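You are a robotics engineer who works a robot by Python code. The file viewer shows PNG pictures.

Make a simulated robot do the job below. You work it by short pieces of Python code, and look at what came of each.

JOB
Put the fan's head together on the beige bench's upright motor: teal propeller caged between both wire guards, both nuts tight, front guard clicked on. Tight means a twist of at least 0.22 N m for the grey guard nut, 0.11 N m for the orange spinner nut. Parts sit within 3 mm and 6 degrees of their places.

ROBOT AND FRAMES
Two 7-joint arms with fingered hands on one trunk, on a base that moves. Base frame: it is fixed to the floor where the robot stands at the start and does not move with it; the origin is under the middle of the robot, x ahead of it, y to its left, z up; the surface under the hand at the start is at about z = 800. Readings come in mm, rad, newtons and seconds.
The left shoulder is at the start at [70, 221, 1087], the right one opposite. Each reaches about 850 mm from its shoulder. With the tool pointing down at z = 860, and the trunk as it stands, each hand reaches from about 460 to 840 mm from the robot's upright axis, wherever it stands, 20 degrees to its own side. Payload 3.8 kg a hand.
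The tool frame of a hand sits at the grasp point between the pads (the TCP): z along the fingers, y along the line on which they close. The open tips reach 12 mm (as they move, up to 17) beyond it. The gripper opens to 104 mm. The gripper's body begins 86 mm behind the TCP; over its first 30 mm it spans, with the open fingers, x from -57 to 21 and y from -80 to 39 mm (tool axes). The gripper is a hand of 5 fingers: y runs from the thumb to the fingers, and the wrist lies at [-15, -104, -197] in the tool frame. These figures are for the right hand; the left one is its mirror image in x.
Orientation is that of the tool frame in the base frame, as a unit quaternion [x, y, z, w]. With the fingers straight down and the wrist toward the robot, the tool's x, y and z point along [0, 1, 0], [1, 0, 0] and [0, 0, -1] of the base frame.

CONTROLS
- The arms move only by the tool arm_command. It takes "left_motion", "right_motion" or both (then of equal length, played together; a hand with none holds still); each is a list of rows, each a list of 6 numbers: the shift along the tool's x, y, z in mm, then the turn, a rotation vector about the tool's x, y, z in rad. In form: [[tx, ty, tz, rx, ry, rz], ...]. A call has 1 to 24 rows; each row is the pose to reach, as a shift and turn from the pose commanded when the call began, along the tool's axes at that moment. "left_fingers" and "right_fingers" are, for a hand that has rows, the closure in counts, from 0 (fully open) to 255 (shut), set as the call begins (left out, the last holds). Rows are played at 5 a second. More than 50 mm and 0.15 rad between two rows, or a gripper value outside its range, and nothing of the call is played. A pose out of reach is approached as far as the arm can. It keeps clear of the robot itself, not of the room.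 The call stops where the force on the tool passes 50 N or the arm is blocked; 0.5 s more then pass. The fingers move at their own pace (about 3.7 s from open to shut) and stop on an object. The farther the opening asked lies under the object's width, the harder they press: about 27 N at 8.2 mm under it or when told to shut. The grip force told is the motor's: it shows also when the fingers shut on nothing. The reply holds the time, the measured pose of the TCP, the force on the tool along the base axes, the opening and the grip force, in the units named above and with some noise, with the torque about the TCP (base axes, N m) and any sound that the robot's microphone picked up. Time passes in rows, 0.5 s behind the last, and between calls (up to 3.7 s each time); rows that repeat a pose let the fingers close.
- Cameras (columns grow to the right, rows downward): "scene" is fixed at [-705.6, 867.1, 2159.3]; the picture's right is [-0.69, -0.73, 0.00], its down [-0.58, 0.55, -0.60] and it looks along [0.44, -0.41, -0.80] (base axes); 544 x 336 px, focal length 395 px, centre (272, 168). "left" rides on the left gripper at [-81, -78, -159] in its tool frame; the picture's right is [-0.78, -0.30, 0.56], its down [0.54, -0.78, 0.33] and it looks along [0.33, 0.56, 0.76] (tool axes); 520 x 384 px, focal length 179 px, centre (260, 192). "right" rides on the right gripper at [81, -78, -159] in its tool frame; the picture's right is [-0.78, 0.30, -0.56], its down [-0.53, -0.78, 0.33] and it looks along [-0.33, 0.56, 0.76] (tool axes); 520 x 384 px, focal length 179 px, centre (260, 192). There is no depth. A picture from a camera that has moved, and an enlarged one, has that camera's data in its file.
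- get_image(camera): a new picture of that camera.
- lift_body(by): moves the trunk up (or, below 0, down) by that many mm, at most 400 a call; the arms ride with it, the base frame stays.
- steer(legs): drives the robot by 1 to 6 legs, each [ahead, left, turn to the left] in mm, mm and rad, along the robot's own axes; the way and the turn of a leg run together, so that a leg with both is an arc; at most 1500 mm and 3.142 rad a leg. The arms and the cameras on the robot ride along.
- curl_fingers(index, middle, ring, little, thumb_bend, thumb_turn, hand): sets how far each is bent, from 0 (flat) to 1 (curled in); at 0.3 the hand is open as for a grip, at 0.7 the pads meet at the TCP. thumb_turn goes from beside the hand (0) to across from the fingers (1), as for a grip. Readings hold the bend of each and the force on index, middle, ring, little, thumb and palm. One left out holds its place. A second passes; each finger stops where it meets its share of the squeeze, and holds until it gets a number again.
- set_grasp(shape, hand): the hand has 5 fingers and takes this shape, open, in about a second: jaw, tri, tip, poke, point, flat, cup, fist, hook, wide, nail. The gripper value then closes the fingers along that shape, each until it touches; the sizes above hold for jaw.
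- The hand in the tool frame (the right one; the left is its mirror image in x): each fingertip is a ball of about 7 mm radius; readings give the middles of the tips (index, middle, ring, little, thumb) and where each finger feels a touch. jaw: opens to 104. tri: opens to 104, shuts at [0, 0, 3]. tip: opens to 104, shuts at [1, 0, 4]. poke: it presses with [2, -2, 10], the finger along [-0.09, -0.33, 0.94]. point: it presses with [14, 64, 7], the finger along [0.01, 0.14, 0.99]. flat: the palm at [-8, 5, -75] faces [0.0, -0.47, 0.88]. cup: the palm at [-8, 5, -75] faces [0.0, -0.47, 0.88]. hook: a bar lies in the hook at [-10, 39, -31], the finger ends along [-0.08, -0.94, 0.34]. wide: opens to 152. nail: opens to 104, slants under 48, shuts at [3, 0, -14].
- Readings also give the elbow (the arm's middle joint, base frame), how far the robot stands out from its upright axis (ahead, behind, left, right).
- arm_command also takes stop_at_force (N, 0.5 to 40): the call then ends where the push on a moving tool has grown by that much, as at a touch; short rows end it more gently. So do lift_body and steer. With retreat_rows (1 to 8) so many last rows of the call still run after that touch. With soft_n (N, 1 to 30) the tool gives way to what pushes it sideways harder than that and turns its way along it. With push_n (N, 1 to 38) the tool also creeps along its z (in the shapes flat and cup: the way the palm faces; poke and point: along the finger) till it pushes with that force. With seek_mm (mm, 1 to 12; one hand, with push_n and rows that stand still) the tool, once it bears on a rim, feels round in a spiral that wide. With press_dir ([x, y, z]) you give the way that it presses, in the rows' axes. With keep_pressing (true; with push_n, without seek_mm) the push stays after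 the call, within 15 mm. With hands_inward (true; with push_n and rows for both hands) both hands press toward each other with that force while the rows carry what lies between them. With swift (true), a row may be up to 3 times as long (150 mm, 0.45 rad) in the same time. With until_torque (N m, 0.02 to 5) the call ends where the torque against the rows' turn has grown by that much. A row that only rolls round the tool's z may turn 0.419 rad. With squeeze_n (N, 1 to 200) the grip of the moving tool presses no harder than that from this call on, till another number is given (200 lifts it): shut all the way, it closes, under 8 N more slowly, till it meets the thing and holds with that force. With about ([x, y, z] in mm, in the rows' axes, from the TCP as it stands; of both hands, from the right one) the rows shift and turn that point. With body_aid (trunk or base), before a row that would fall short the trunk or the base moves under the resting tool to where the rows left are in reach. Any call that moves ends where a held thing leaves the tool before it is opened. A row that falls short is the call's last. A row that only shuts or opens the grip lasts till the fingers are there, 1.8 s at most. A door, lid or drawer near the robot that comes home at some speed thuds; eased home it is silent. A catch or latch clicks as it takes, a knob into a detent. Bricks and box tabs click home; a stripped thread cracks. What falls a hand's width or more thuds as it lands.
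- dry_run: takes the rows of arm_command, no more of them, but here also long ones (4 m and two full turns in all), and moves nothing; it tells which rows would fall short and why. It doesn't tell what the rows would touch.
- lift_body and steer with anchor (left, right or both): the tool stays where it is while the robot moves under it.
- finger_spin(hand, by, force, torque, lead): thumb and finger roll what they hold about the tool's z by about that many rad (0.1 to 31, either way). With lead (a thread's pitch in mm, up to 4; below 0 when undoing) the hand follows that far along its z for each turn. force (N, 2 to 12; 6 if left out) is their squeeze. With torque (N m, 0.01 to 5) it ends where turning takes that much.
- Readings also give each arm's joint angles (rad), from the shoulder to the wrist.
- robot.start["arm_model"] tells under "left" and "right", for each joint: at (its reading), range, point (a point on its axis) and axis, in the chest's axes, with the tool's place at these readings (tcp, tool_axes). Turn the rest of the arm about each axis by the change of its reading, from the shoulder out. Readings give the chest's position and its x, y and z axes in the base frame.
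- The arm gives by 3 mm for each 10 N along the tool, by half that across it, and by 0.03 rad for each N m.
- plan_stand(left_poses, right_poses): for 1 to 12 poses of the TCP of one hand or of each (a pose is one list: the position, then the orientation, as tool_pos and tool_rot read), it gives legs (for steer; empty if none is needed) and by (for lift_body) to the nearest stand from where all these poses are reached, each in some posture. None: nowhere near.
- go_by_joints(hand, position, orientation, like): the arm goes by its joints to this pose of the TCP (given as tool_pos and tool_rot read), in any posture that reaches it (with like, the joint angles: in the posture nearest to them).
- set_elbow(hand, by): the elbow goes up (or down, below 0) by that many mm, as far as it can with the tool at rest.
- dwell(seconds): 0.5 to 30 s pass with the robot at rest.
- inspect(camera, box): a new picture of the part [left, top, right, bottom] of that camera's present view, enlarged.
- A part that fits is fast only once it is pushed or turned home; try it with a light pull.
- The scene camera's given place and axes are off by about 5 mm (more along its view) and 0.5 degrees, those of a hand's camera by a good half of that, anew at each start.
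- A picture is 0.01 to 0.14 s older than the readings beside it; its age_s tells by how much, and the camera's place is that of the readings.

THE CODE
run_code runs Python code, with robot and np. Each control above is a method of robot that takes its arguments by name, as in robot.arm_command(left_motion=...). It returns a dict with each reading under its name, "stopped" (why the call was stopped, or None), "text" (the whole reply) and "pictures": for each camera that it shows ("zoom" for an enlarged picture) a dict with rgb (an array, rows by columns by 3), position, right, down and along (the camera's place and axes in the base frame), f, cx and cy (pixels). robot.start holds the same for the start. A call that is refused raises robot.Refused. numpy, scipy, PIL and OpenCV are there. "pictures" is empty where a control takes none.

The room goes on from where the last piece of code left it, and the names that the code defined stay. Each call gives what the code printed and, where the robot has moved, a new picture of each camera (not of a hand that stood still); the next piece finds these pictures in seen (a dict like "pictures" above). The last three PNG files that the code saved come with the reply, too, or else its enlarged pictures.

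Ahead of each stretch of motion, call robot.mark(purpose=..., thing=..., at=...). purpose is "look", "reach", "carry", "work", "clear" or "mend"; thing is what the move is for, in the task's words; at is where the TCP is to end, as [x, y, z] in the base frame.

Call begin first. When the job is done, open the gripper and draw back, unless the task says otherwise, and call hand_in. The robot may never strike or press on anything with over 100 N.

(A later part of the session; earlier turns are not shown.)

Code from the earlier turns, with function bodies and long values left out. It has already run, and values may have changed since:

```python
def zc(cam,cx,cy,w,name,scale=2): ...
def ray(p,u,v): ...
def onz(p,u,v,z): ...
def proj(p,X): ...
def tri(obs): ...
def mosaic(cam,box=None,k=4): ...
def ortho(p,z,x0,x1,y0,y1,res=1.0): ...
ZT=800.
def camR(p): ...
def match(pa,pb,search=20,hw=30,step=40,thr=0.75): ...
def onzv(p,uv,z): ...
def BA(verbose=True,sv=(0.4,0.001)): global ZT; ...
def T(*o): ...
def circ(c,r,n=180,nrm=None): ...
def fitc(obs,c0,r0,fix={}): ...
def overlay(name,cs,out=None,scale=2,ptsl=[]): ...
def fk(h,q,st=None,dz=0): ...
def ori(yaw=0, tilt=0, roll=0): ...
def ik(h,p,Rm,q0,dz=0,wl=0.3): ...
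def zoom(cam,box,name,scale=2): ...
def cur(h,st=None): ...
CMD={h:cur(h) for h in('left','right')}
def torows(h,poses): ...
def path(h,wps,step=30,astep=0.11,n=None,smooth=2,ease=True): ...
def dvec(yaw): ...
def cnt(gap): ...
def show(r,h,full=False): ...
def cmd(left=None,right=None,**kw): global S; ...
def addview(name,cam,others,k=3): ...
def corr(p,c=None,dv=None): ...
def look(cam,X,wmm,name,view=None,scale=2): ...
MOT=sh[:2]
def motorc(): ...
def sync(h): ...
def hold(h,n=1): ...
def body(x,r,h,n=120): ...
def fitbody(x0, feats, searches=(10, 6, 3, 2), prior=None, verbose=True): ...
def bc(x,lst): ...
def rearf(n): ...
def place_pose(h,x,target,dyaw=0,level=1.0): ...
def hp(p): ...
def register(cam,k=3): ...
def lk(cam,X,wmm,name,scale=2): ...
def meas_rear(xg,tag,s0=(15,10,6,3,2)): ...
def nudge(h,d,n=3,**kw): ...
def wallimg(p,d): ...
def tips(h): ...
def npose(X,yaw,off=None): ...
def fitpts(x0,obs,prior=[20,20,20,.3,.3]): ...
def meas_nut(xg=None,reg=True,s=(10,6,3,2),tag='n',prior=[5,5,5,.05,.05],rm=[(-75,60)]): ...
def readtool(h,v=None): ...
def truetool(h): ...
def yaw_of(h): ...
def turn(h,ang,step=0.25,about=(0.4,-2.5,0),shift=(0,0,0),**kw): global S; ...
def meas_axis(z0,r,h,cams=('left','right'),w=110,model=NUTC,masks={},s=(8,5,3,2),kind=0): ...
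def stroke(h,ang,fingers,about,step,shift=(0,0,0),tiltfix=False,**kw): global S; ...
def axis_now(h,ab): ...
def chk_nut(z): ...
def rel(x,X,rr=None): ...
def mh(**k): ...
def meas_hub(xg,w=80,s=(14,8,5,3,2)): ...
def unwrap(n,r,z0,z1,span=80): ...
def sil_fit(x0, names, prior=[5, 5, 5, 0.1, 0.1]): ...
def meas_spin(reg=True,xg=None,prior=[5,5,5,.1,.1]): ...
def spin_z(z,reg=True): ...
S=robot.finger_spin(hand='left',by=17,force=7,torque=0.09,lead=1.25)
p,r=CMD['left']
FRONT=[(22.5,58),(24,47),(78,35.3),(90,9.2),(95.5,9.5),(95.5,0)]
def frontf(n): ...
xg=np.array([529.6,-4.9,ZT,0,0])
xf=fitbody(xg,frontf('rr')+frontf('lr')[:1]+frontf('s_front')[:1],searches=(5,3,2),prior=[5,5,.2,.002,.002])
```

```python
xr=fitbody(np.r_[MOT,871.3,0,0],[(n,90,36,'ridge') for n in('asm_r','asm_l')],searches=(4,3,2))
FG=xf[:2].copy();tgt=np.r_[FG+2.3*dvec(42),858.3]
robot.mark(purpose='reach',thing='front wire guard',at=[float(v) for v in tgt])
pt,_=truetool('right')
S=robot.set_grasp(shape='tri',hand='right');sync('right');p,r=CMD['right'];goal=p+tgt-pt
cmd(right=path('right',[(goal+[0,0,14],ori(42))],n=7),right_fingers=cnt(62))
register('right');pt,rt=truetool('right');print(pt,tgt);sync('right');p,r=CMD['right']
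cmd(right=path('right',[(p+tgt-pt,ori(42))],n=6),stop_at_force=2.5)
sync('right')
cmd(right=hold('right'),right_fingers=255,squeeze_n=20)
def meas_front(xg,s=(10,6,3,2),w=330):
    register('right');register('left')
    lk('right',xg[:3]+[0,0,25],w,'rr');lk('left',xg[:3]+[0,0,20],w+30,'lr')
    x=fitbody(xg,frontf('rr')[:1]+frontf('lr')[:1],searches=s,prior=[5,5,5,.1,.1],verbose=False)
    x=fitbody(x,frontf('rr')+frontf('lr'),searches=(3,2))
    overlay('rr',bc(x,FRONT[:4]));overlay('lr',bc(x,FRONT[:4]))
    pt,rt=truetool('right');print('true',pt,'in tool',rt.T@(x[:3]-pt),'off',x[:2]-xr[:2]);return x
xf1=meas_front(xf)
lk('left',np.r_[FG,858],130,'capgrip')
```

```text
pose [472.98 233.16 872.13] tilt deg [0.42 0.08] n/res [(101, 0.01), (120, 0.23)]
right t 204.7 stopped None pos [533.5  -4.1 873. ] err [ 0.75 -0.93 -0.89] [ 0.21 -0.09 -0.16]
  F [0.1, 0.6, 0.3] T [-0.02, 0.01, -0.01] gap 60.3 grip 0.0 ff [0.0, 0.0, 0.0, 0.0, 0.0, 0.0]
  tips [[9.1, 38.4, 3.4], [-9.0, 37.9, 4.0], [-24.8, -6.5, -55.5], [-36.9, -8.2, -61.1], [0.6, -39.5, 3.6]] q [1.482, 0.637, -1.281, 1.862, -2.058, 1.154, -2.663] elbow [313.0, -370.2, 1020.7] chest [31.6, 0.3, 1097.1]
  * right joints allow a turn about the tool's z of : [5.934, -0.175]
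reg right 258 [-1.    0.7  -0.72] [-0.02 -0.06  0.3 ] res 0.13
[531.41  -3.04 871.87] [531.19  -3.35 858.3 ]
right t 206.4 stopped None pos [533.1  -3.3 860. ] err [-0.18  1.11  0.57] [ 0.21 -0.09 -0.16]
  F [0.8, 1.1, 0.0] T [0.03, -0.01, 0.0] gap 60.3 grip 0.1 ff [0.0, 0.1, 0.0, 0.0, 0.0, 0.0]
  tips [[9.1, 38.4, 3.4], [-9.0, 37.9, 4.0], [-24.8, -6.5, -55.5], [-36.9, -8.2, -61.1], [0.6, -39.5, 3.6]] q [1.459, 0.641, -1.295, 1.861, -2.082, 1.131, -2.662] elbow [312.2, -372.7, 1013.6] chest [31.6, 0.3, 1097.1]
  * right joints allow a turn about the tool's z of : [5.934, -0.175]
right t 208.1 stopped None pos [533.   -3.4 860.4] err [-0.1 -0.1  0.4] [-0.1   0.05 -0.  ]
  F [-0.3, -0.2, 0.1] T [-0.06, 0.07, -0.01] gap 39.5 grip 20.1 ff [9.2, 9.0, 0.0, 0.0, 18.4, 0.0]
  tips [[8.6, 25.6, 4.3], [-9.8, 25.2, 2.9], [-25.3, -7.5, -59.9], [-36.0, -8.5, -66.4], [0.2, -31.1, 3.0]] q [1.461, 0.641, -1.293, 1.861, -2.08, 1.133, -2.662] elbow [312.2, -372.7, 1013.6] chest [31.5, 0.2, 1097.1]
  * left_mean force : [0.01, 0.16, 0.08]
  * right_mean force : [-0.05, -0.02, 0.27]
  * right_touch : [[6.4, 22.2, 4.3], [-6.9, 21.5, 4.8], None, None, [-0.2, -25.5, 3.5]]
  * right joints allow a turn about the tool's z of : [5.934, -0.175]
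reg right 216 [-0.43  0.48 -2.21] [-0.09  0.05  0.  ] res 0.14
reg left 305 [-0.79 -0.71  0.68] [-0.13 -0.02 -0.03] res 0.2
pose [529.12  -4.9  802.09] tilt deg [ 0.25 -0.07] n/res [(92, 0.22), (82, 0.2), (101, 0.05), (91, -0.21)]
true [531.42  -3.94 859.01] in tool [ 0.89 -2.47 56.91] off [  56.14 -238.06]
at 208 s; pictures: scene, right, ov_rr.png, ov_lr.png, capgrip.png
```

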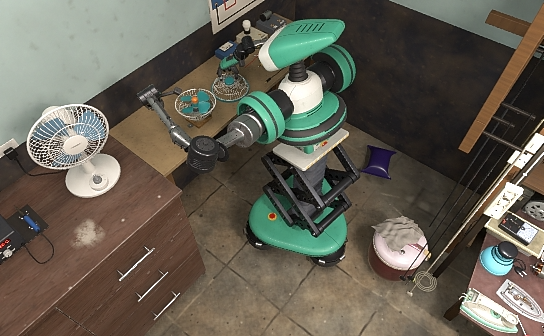

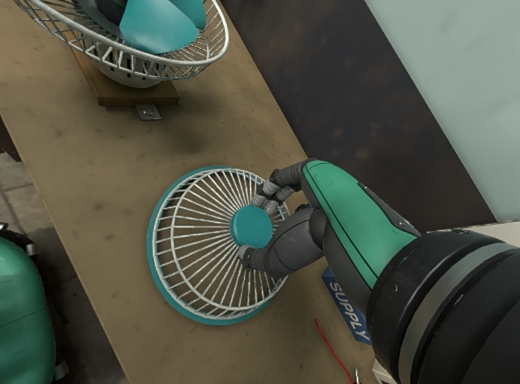

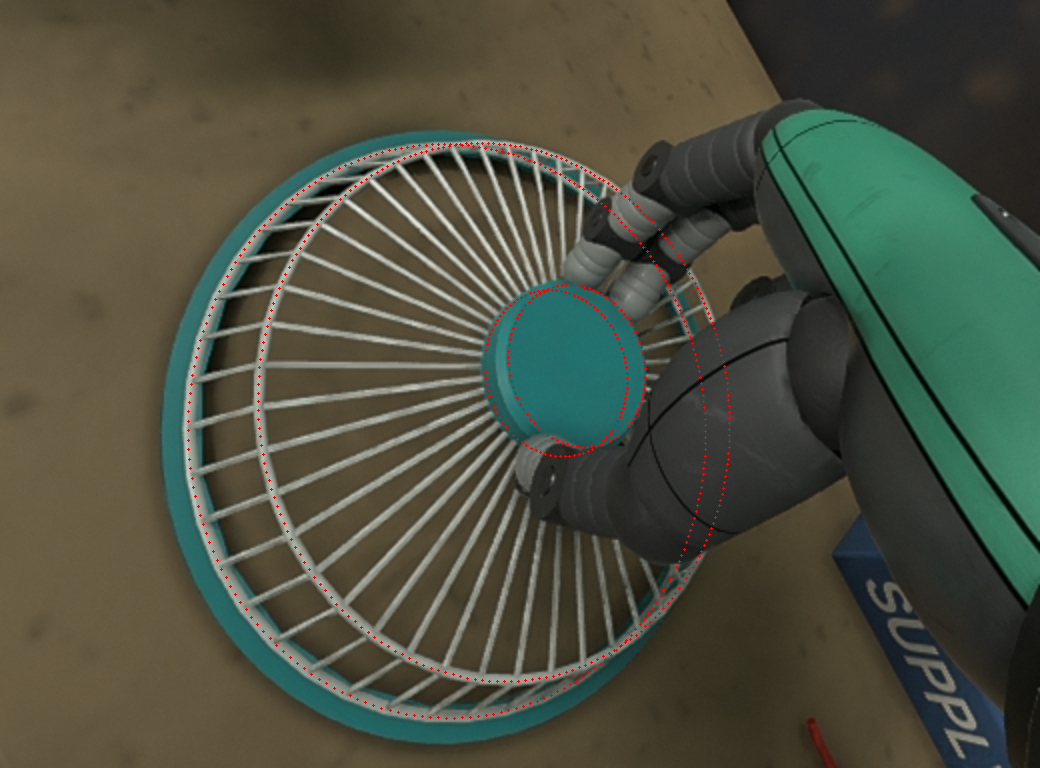

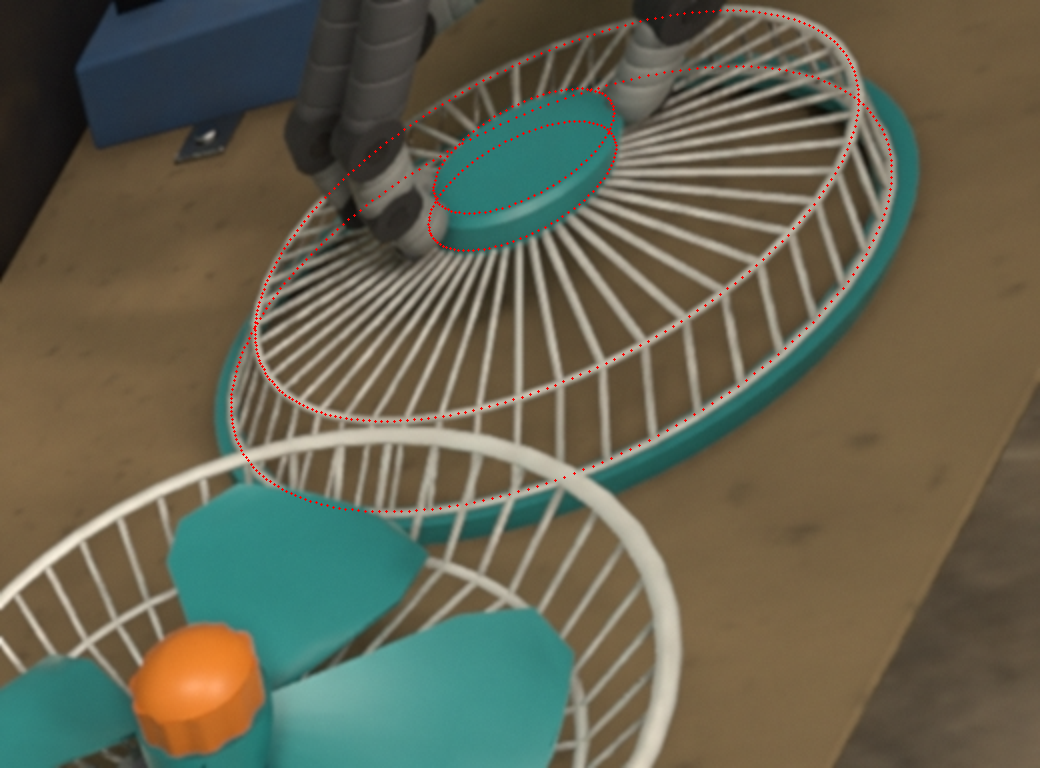

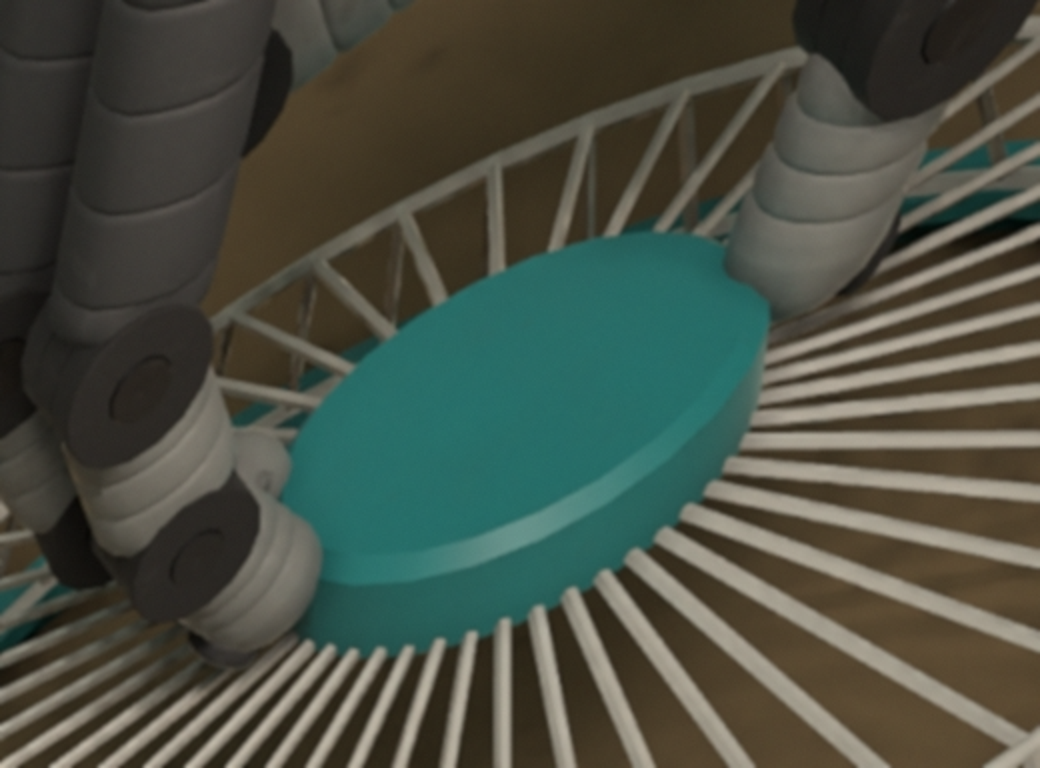

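```python
OFFF=np.array([0.9,-2.5,56.9]);RC=np.array([473.2,233.3])
sync('right');p,r=CMD['right']
robot.mark(purpose='carry',thing='front wire guard',at=[float(RC[0]+2),float(RC[1]+1),958.])
cmd(right=[(p+[0,0,d],r) for d in(3,8,15,24,34)])
register('right');pt,rt=truetool('right')
xf2=meas_front(np.r_[pt+rt@OFFF,0,0]);pt,rt=truetool('right')
slip=np.linalg.norm(rt.T@(xf2[:3]-pt)-OFFF);print('slip',slip)
if slip<2.5 and np.abs(np.degrees(xf2[3:])).max()<3:
    sync('right');p,r=CMD['right']
    w=[rel(xf2,[529,-5,900]),rel(xf2,[524,20,948]),place_pose('right',xf2,[505,105,956]),place_pose('right',xf2,np.r_[RC+[2,-10],954]),place_pose('right',xf2,np.r_[RC,935]),place_pose('right',xf2,np.r_[RC,919])]
    cmd(right=path('right',w,n=22,smooth=1)+[place_pose('right',xf2,np.r_[RC,916]),place_pose('right',xf2,np.r_[RC,915])])
    xf3=meas_front(np.r_[RC,915,0,0])
```

```text
right t 209.3 stopped stopped in row 5 (right hand): the held thing left the tool; the commanded pose is now the measured one pos [533.3  -2.2 884.5] err [ 0.3  1.2 -9.9] [-0.06  0.15  0.51]
  F [-0.2, -0.2, 0.1] T [0.0, 0.01, -0.02] gap 17.5 grip 0.0 ff [0.1, 0.1, 0.0, 0.0, 0.0, 0.0]
  tips [[8.6, 15.5, 4.7], [-9.2, 14.7, 4.9], [-25.0, -8.0, -56.6], [-36.3, -7.4, -62.7], [0.7, -18.0, 2.9]] q [1.499, 0.635, -1.269, 1.862, -2.032, 1.173, -2.674] elbow [312.9, -368.6, 1026.2] chest [31.4, 0.4, 1097.1]
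  * right joints allow a turn about the tool's z of : [5.934, -0.175]
  * stopped in row 5 (right hand) : the held thing left the tool; the commanded pose is now the measured one
reg right 282 [ 0.33  0.49 -2.14] [ 0.04 -0.05  0.03] res 0.14
reg right 291 [ 0.16  0.49 -2.11] [ 0.04 -0.06  0.02] res 0.14
reg left 292 [-0.74 -0.73  0.58] [-0.13 -0.02 -0.03] res 0.18
pose [527.52  -2.12 823.68] tilt deg [-2.34 -2.41] n/res [(35, 0.1), (38, 0.05), (28, -0.12), (33, 0.25)]
true [531.35  -3.38 883.15] in tool [ 3.56 -1.99 59.46] off [  54.55 -235.29]
slip 3.7232984299369445
at 210 s; pictures: scene, right, lr.png, ov_rr.png, ov_lr.png
```

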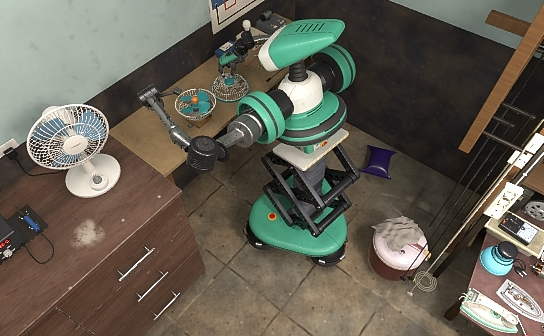

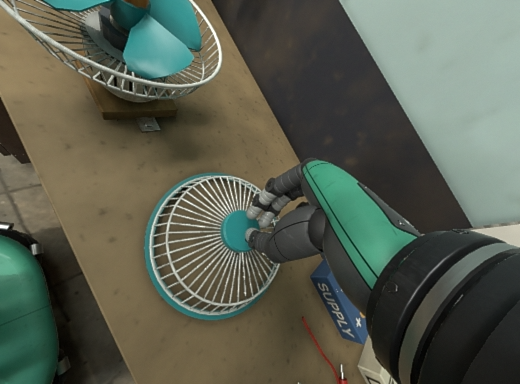

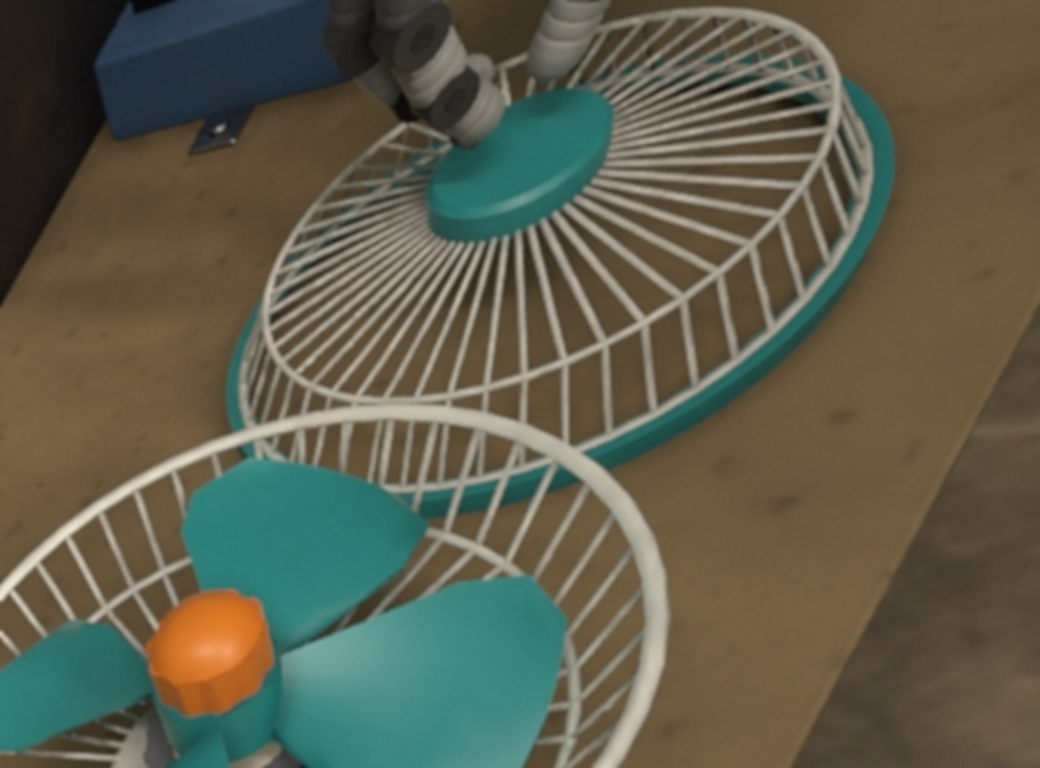

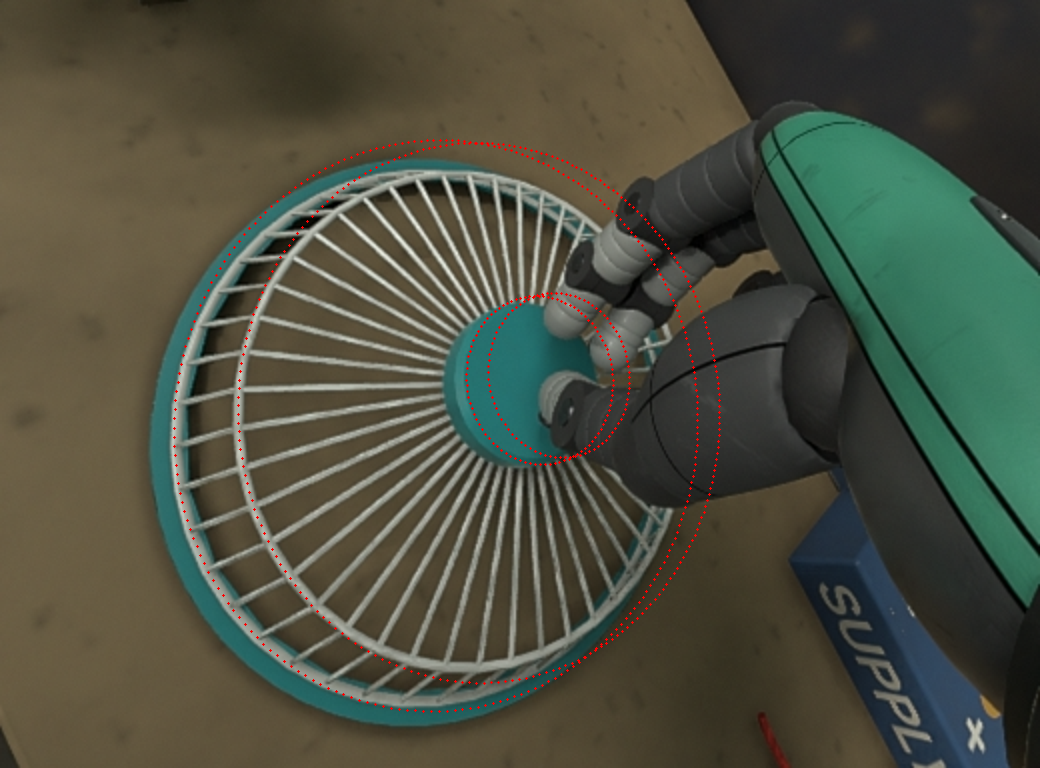

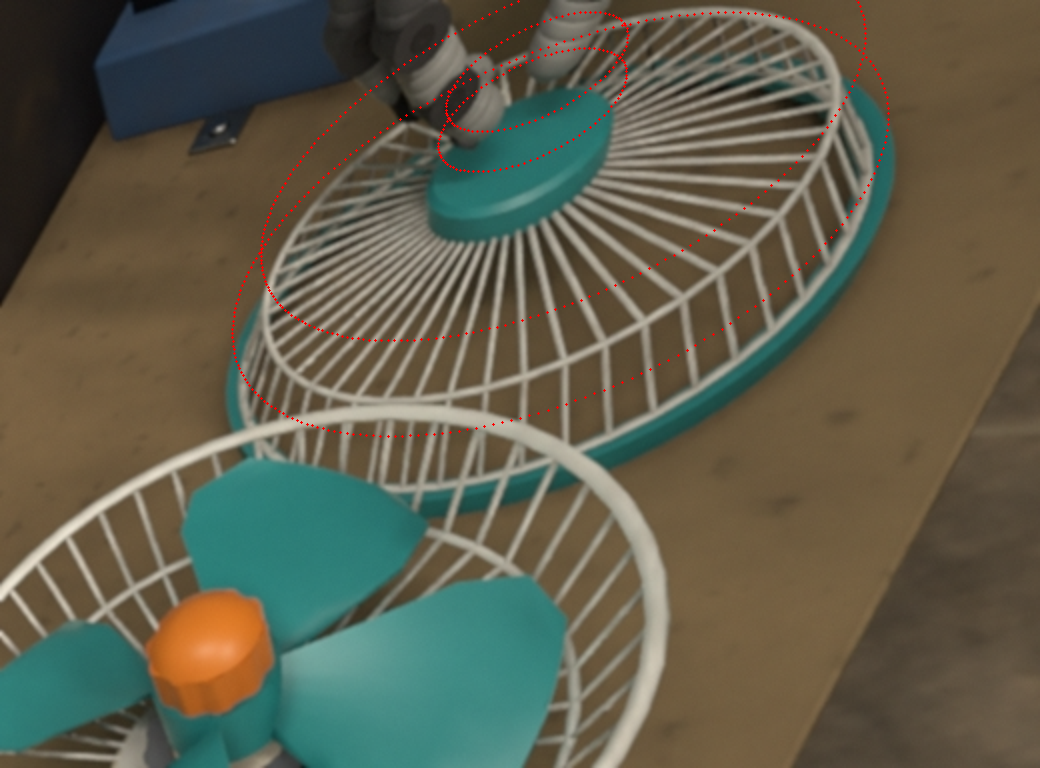

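```python
xf2=meas_front(xf1)
pt,rt=truetool('right');tp=[pt+rt@t for t in S['right_fingertips']]
lk('left',np.r_[FG,866],110,'c1');look('scene',np.r_[FG,866],170,'c2')
tp0=[np.array([531.42,-3.94,859.01])+rt@t for t in [[8.6, 25.6, 4.3], [-9.8, 25.2, 2.9],[0.2, -31.1, 3.0]]]
CAP=[(22.5,58),(24,56),(24,47)]
overlay('c1',bc(xf2,CAP),ptsl=tp);overlay('c2',bc(xf2,CAP),ptsl=tp);overlay('capgrip',bc(xf1,CAP),ptsl=tp0)
print(np.array(tp0))
```

```text
reg right 284 [ 0.19  0.52 -2.09] [ 0.03 -0.05  0.03] res 0.14
reg left 317 [-0.72 -0.72  0.52] [-0.14 -0.02 -0.02] res 0.2
pose [528.37  -3.85 802.05] tilt deg [ 0.29 -0.07] n/res [(94, 0.23), (89, 0.05), (108, 0.01), (86, -0.05)]
true [531.37  -3.36 883.16] in tool [ 1.73 -2.57 81.11] off [  55.4  -237.01]
[[544.49  19.69 854.71]
 [556.62   5.86 856.12]
 [508.36 -24.8  856.  ]]
at 210 s; pictures: ov_c1.png, ov_c2.png, ov_capgrip.png
```

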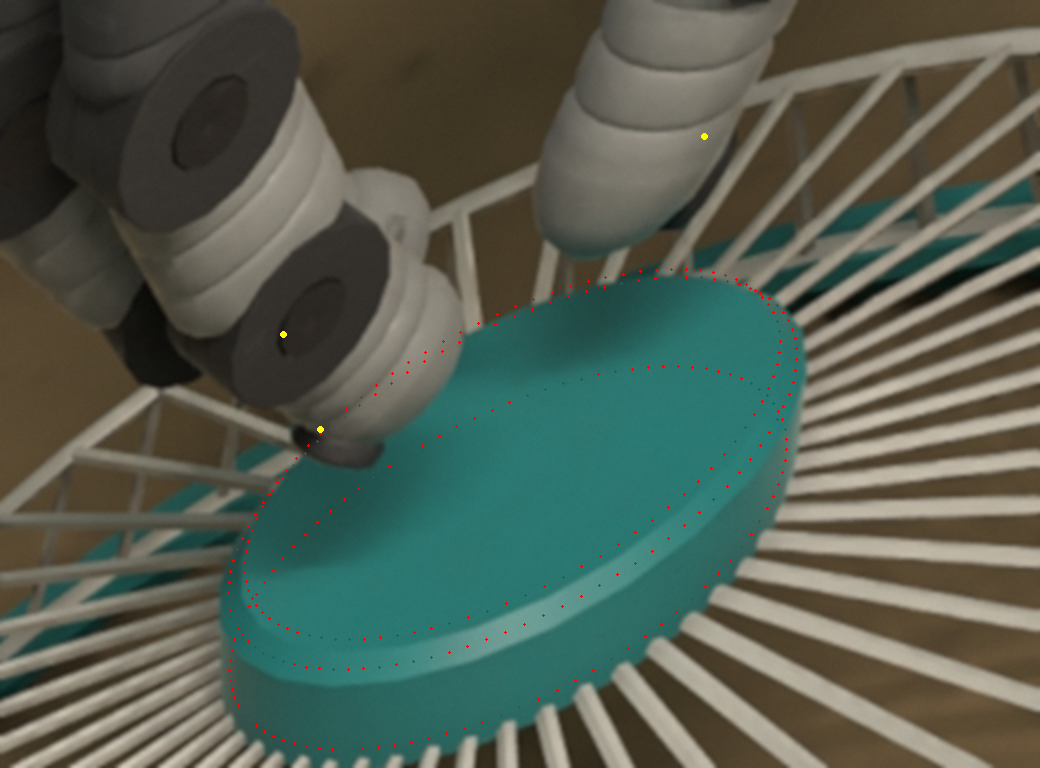

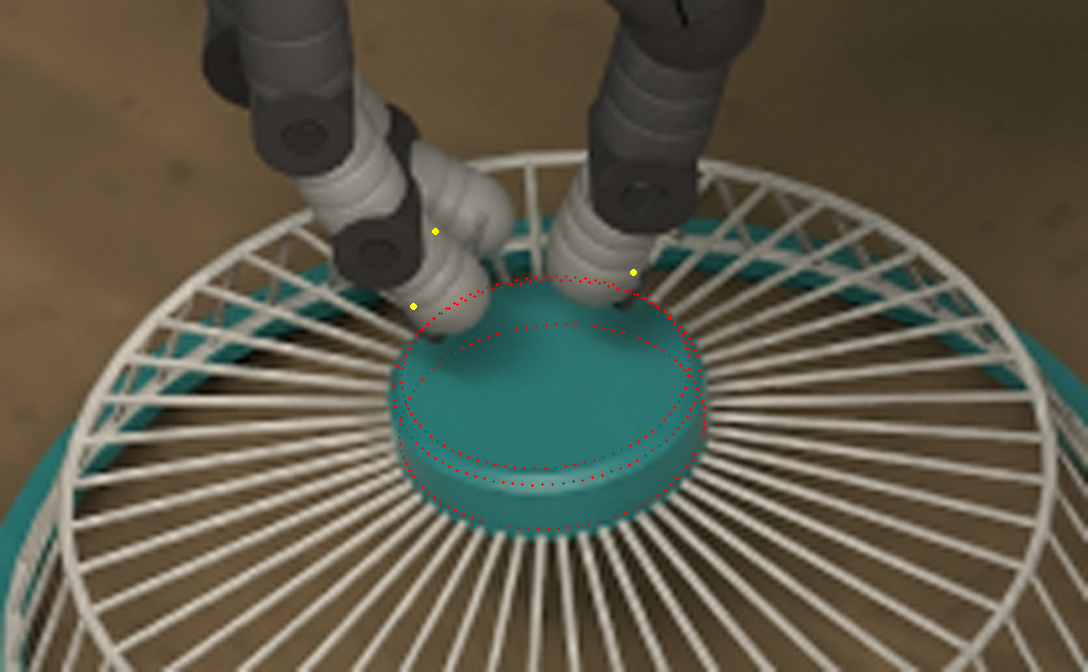

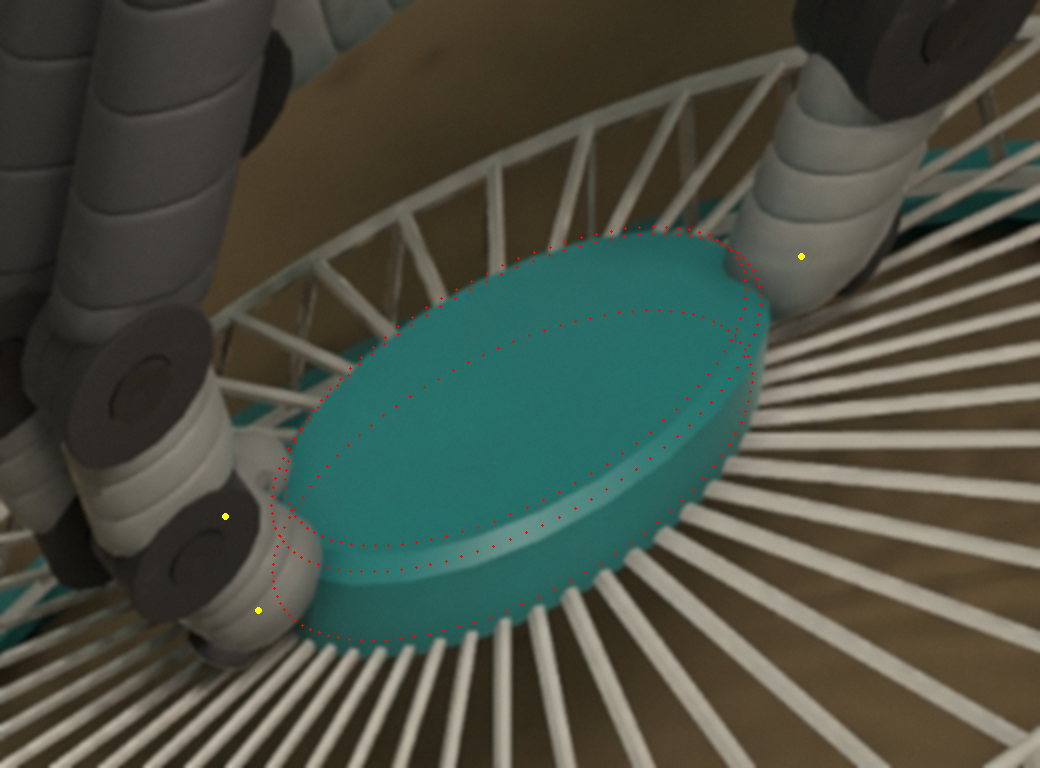

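```python
FG=xf2[:2].copy();tgt=np.r_[FG+2.4*dvec(42),858.0]
robot.mark(purpose='mend',thing='front wire guard',at=[float(v) for v in tgt-[0,0,2]])
pt,_=truetool('right');sync('right');p,r=CMD['right']
cmd(right=hold('right'),right_fingers=cnt(57))
cmd(right=path('right',[(p+tgt-pt,ori(42))],n=6),stop_at_force=3)
sync('right')
cmd(right=hold('right',4),push_n=5)
sync('right')
cmd(right=hold('right',2),right_fingers=255,squeeze_n=10,push_n=5)
xf1=meas_front(xf2)
pt,rt=truetool('right');tp=[pt+rt@t for t in S['right_fingertips']];print(np.array(tp))
lk('left',np.r_[FG,858],130,'capgrip');overlay('capgrip',[],ptsl=tp)
```

```text
right t 210.9 stopped None pos [533.6  -2.1 884.2] err [ 0.3  0.1 -0.3] [0. 0. 0.]
  F [0.3, 0.3, 0.7] T [-0.03, -0.03, -0.01] gap 54.8 grip 0.0 ff [0.0, 0.0, 0.0, 0.0, 0.0, 0.0]
  tips [[8.8, 34.6, 3.8], [-8.4, 34.7, 4.0], [-24.7, -6.7, -54.4], [-36.0, -8.1, -62.3], [-0.2, -37.4, 3.4]] q [1.499, 0.635, -1.269, 1.862, -2.032, 1.173, -2.674] elbow [312.9, -368.6, 1026.2] chest [31.6, 0.3, 1097.1]
  * left_mean force : [0.0, -0.1, 0.05]
  * right_mean force : [0.17, 0.09, -0.08]
  * right joints allow a turn about the tool's z of : [5.934, -0.175]
right t 212.5 stopped None pos [530.8  -1.6 859.3] err [-1.28 -0.51 -0.04] [-0.01  0.26 -0.05]
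  F [0.0, 0.4, -0.5] T [0.04, 0.02, -0.01] gap 55.2 grip 0.0 ff [0.0, 0.0, 0.0, 0.0, 0.0, 0.0]
  tips [[8.8, 34.6, 3.8], [-8.4, 34.7, 4.0], [-24.7, -6.7, -54.4], [-36.0, -8.1, -62.3], [-0.2, -37.4, 3.4]] q [1.461, 0.637, -1.297, 1.862, -2.084, 1.134, -2.655] elbow [310.9, -373.0, 1014.3] chest [31.6, 0.3, 1097.1]
  * right joints allow a turn about the tool's z of : [5.934, -0.175]
right t 213.6 stopped None pos [530.8  -1.5 857.3] err [ 0.   0.1 -2. ] [ 0.17 -0.45 -0.11]
  F [0.1, -0.8, 4.4] T [0.07, -0.07, 0.0] gap 56.6 grip 0.1 ff [0.1, 3.8, 0.1, 0.0, 0.9, 0.0]
  tips [[8.8, 34.6, 3.8], [-9.0, 35.0, 2.8], [-24.7, -6.7, -54.4], [-36.0, -8.1, -62.3], [-0.2, -37.4, 3.4]] q [1.456, 0.639, -1.3, 1.864, -2.093, 1.126, -2.653] elbow [308.4, -375.1, 1016.5] chest [31.1, 0.3, 1097.2]
  * left_mean force : [0.24, -0.23, 0.04]
  * right_mean force : [0.03, -0.17, 2.73]
  * right_touch : [None, [-6.1, 33.7, 10.6], None, None, [3.0, -39.9, 11.2]]
  * right joints allow a turn about the tool's z of : [5.934, -0.175]
right t 216.7 stopped None pos [531.5  -0.7 858.4] err [0.7 0.8 1.1] [0.26 0.01 0.26]
  F [-0.4, -0.1, 5.3] T [0.07, -0.09, -0.01] gap 41.0 grip 10.0 ff [5.6, 6.1, 0.0, 0.1, 10.1, 0.1]
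  tips [[8.3, 23.7, 4.1], [-9.1, 24.3, 2.6], [-25.7, -7.2, -62.3], [-36.1, -7.3, -68.6], [-0.2, -34.4, 2.3]] q [1.457, 0.639, -1.299, 1.866, -2.091, 1.127, -2.653] elbow [308.4, -375.1, 1016.5] chest [31.0, 0.2, 1097.1]
  * left_mean force : [0.02, -0.03, -0.01]
  * right_mean force : [-0.45, -0.28, 5.3]
  * right_touch : [[5.4, 20.6, 6.7], [-5.9, 20.0, 7.8], None, None, [0.1, -29.0, 3.0]]
  * right joints allow a turn about the tool's z of : [5.934, -0.175]
reg right 267 [-0.47  0.96 -0.96] [-0.01  0.06 -0.05] res 0.16
reg left 320 [-0.91 -0.73  0.67] [-0.13 -0.03 -0.02] res 0.19
pose [526.67  -5.51 802.07] tilt deg [ 0.25 -0.01] n/res [(94, 0.23), (86, 0.19), (99, 0.25), (89, -0.19)]
true [529.81  -1.82 857.27] in tool [-0.56 -5.2  55.17] off [  53.69 -238.67]
[[541.87  20.23 853.33]
 [553.96   7.71 854.86]
 [541.29 -25.96 919.55]
 [548.15 -33.77 925.87]
 [504.42 -25.   854.73]]
at 217 s; pictures: scene, right, ov_lr.png, capgrip.png, ov_capgrip.png
```

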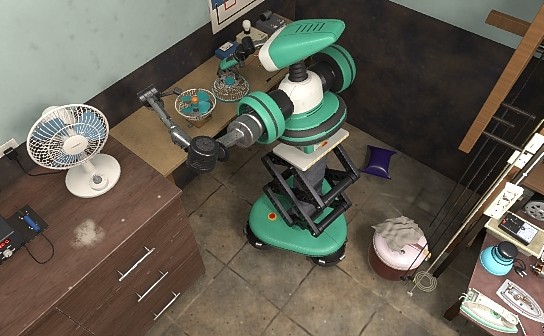

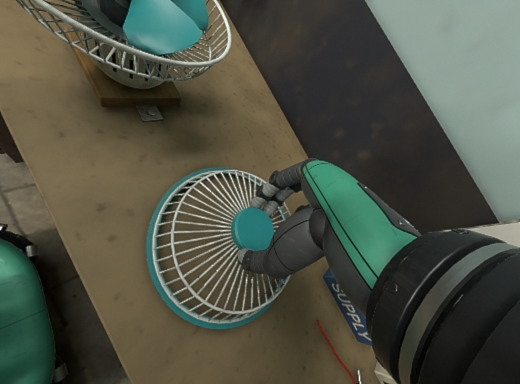

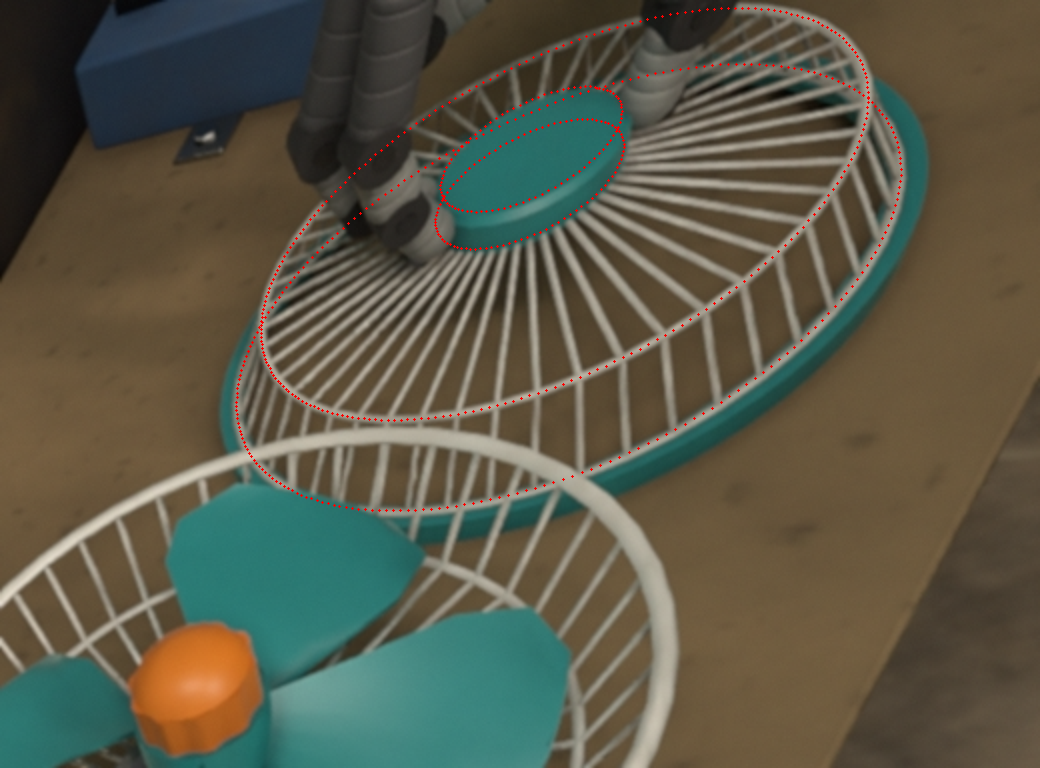

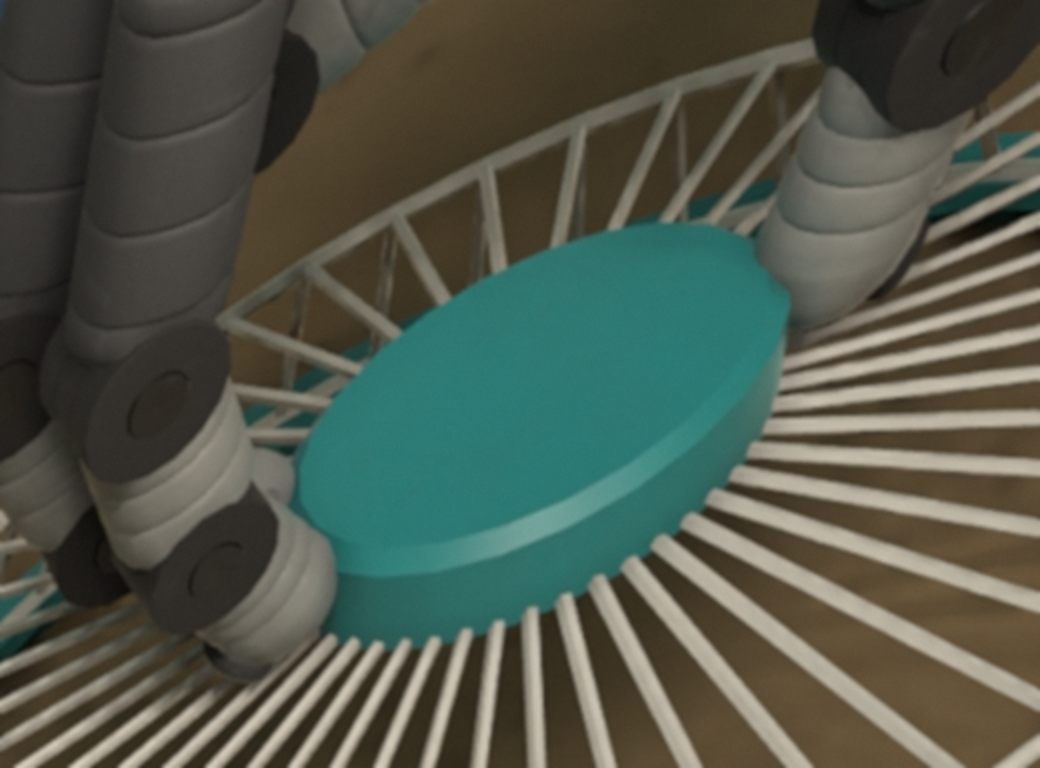

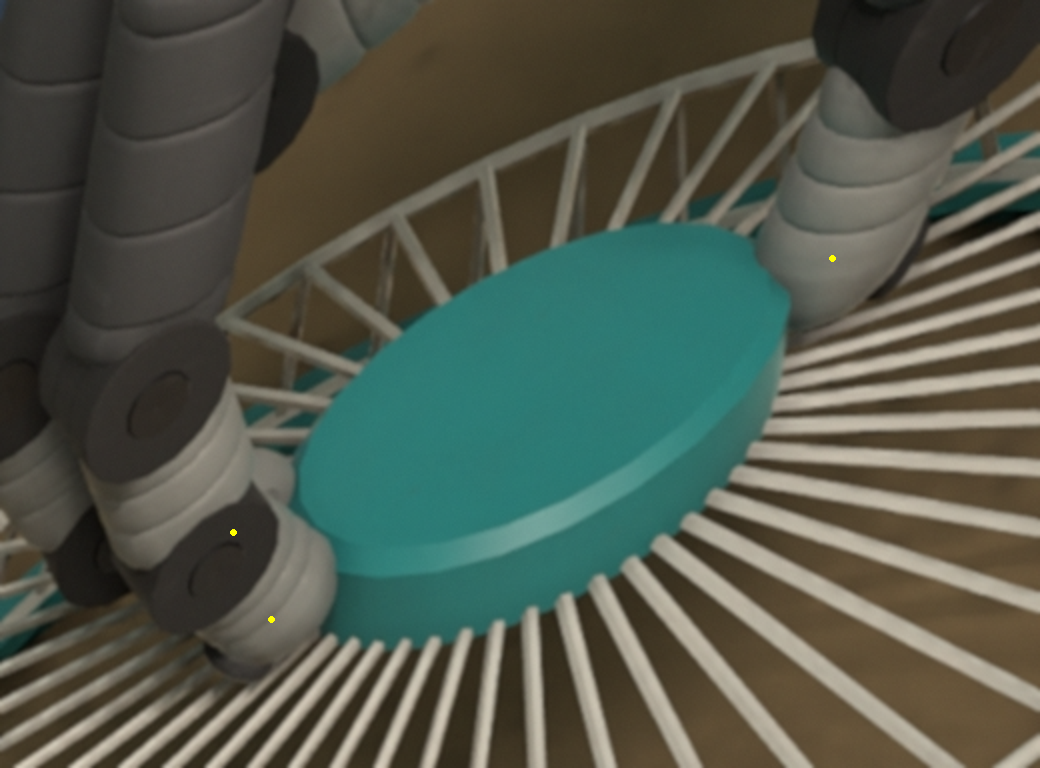

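```python
OFFF=np.array([-0.56,-5.2,55.5])
sync('right');p,r=CMD['right']
robot.mark(purpose='carry',thing='front wire guard',at=[float(RC[0]+3),float(RC[1]+3),957.])
cmd(right=[(p+[0,0,d],r) for d in(1,2,3.5,5,7,9.5)])
def mf(**k):
    register('right');pt,rt=truetool('right');return meas_front(np.r_[pt+rt@OFFF,0,0],**k)
xf2=mf()
lk('left',xf2[:3]+[0,0,56],130,'capgrip')
```

```text
right t 218.4 stopped None pos [533.1  -2.2 865.9] err [ 1.6 -1.5 -2. ] [-0.37  0.29 -0.26]
  F [0.6, 0.0, -0.9] T [0.01, 0.03, -0.01] gap 40.7 grip 10.3 ff [4.5, 5.1, 0.0, 0.1, 9.3, 0.1]
  tips [[8.3, 23.7, 4.1], [-9.3, 25.1, 4.2], [-24.9, -5.0, -64.3], [-36.0, -6.2, -69.4], [-0.2, -34.4, 2.3]] q [1.47, 0.637, -1.292, 1.866, -2.073, 1.145, -2.655] elbow [308.9, -372.4, 1015.1] chest [31.7, 0.3, 1097.1]
  * right_touch : [[6.9, 20.6, 4.8], [-7.1, 19.9, 4.7], None, None, [0.4, -27.2, 2.6]]
  * right joints allow a turn about the tool's z of : [5.934, -0.175]
reg right 219 [-1.88  1.43 -2.8 ] [-0.06  0.01  0.05] res 0.18
reg right 258 [-1.88  1.46 -2.87] [-0.06 -0.    0.05] res 0.16
reg left 307 [-0.87 -0.66  0.66] [-0.13 -0.03 -0.03] res 0.2
pose [526.79  -6.82 808.08] tilt deg [0.33 1.01] n/res [(93, 0.24), (84, 0.06), (90, 0.26), (92, -0.27)]
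true [529.8   -2.44 863.57] in tool [-1.2  -5.17 55.49] off [  53.81 -239.98]
at 218 s; pictures: scene, right, ov_rr.png, ov_lr.png, capgrip.png
```

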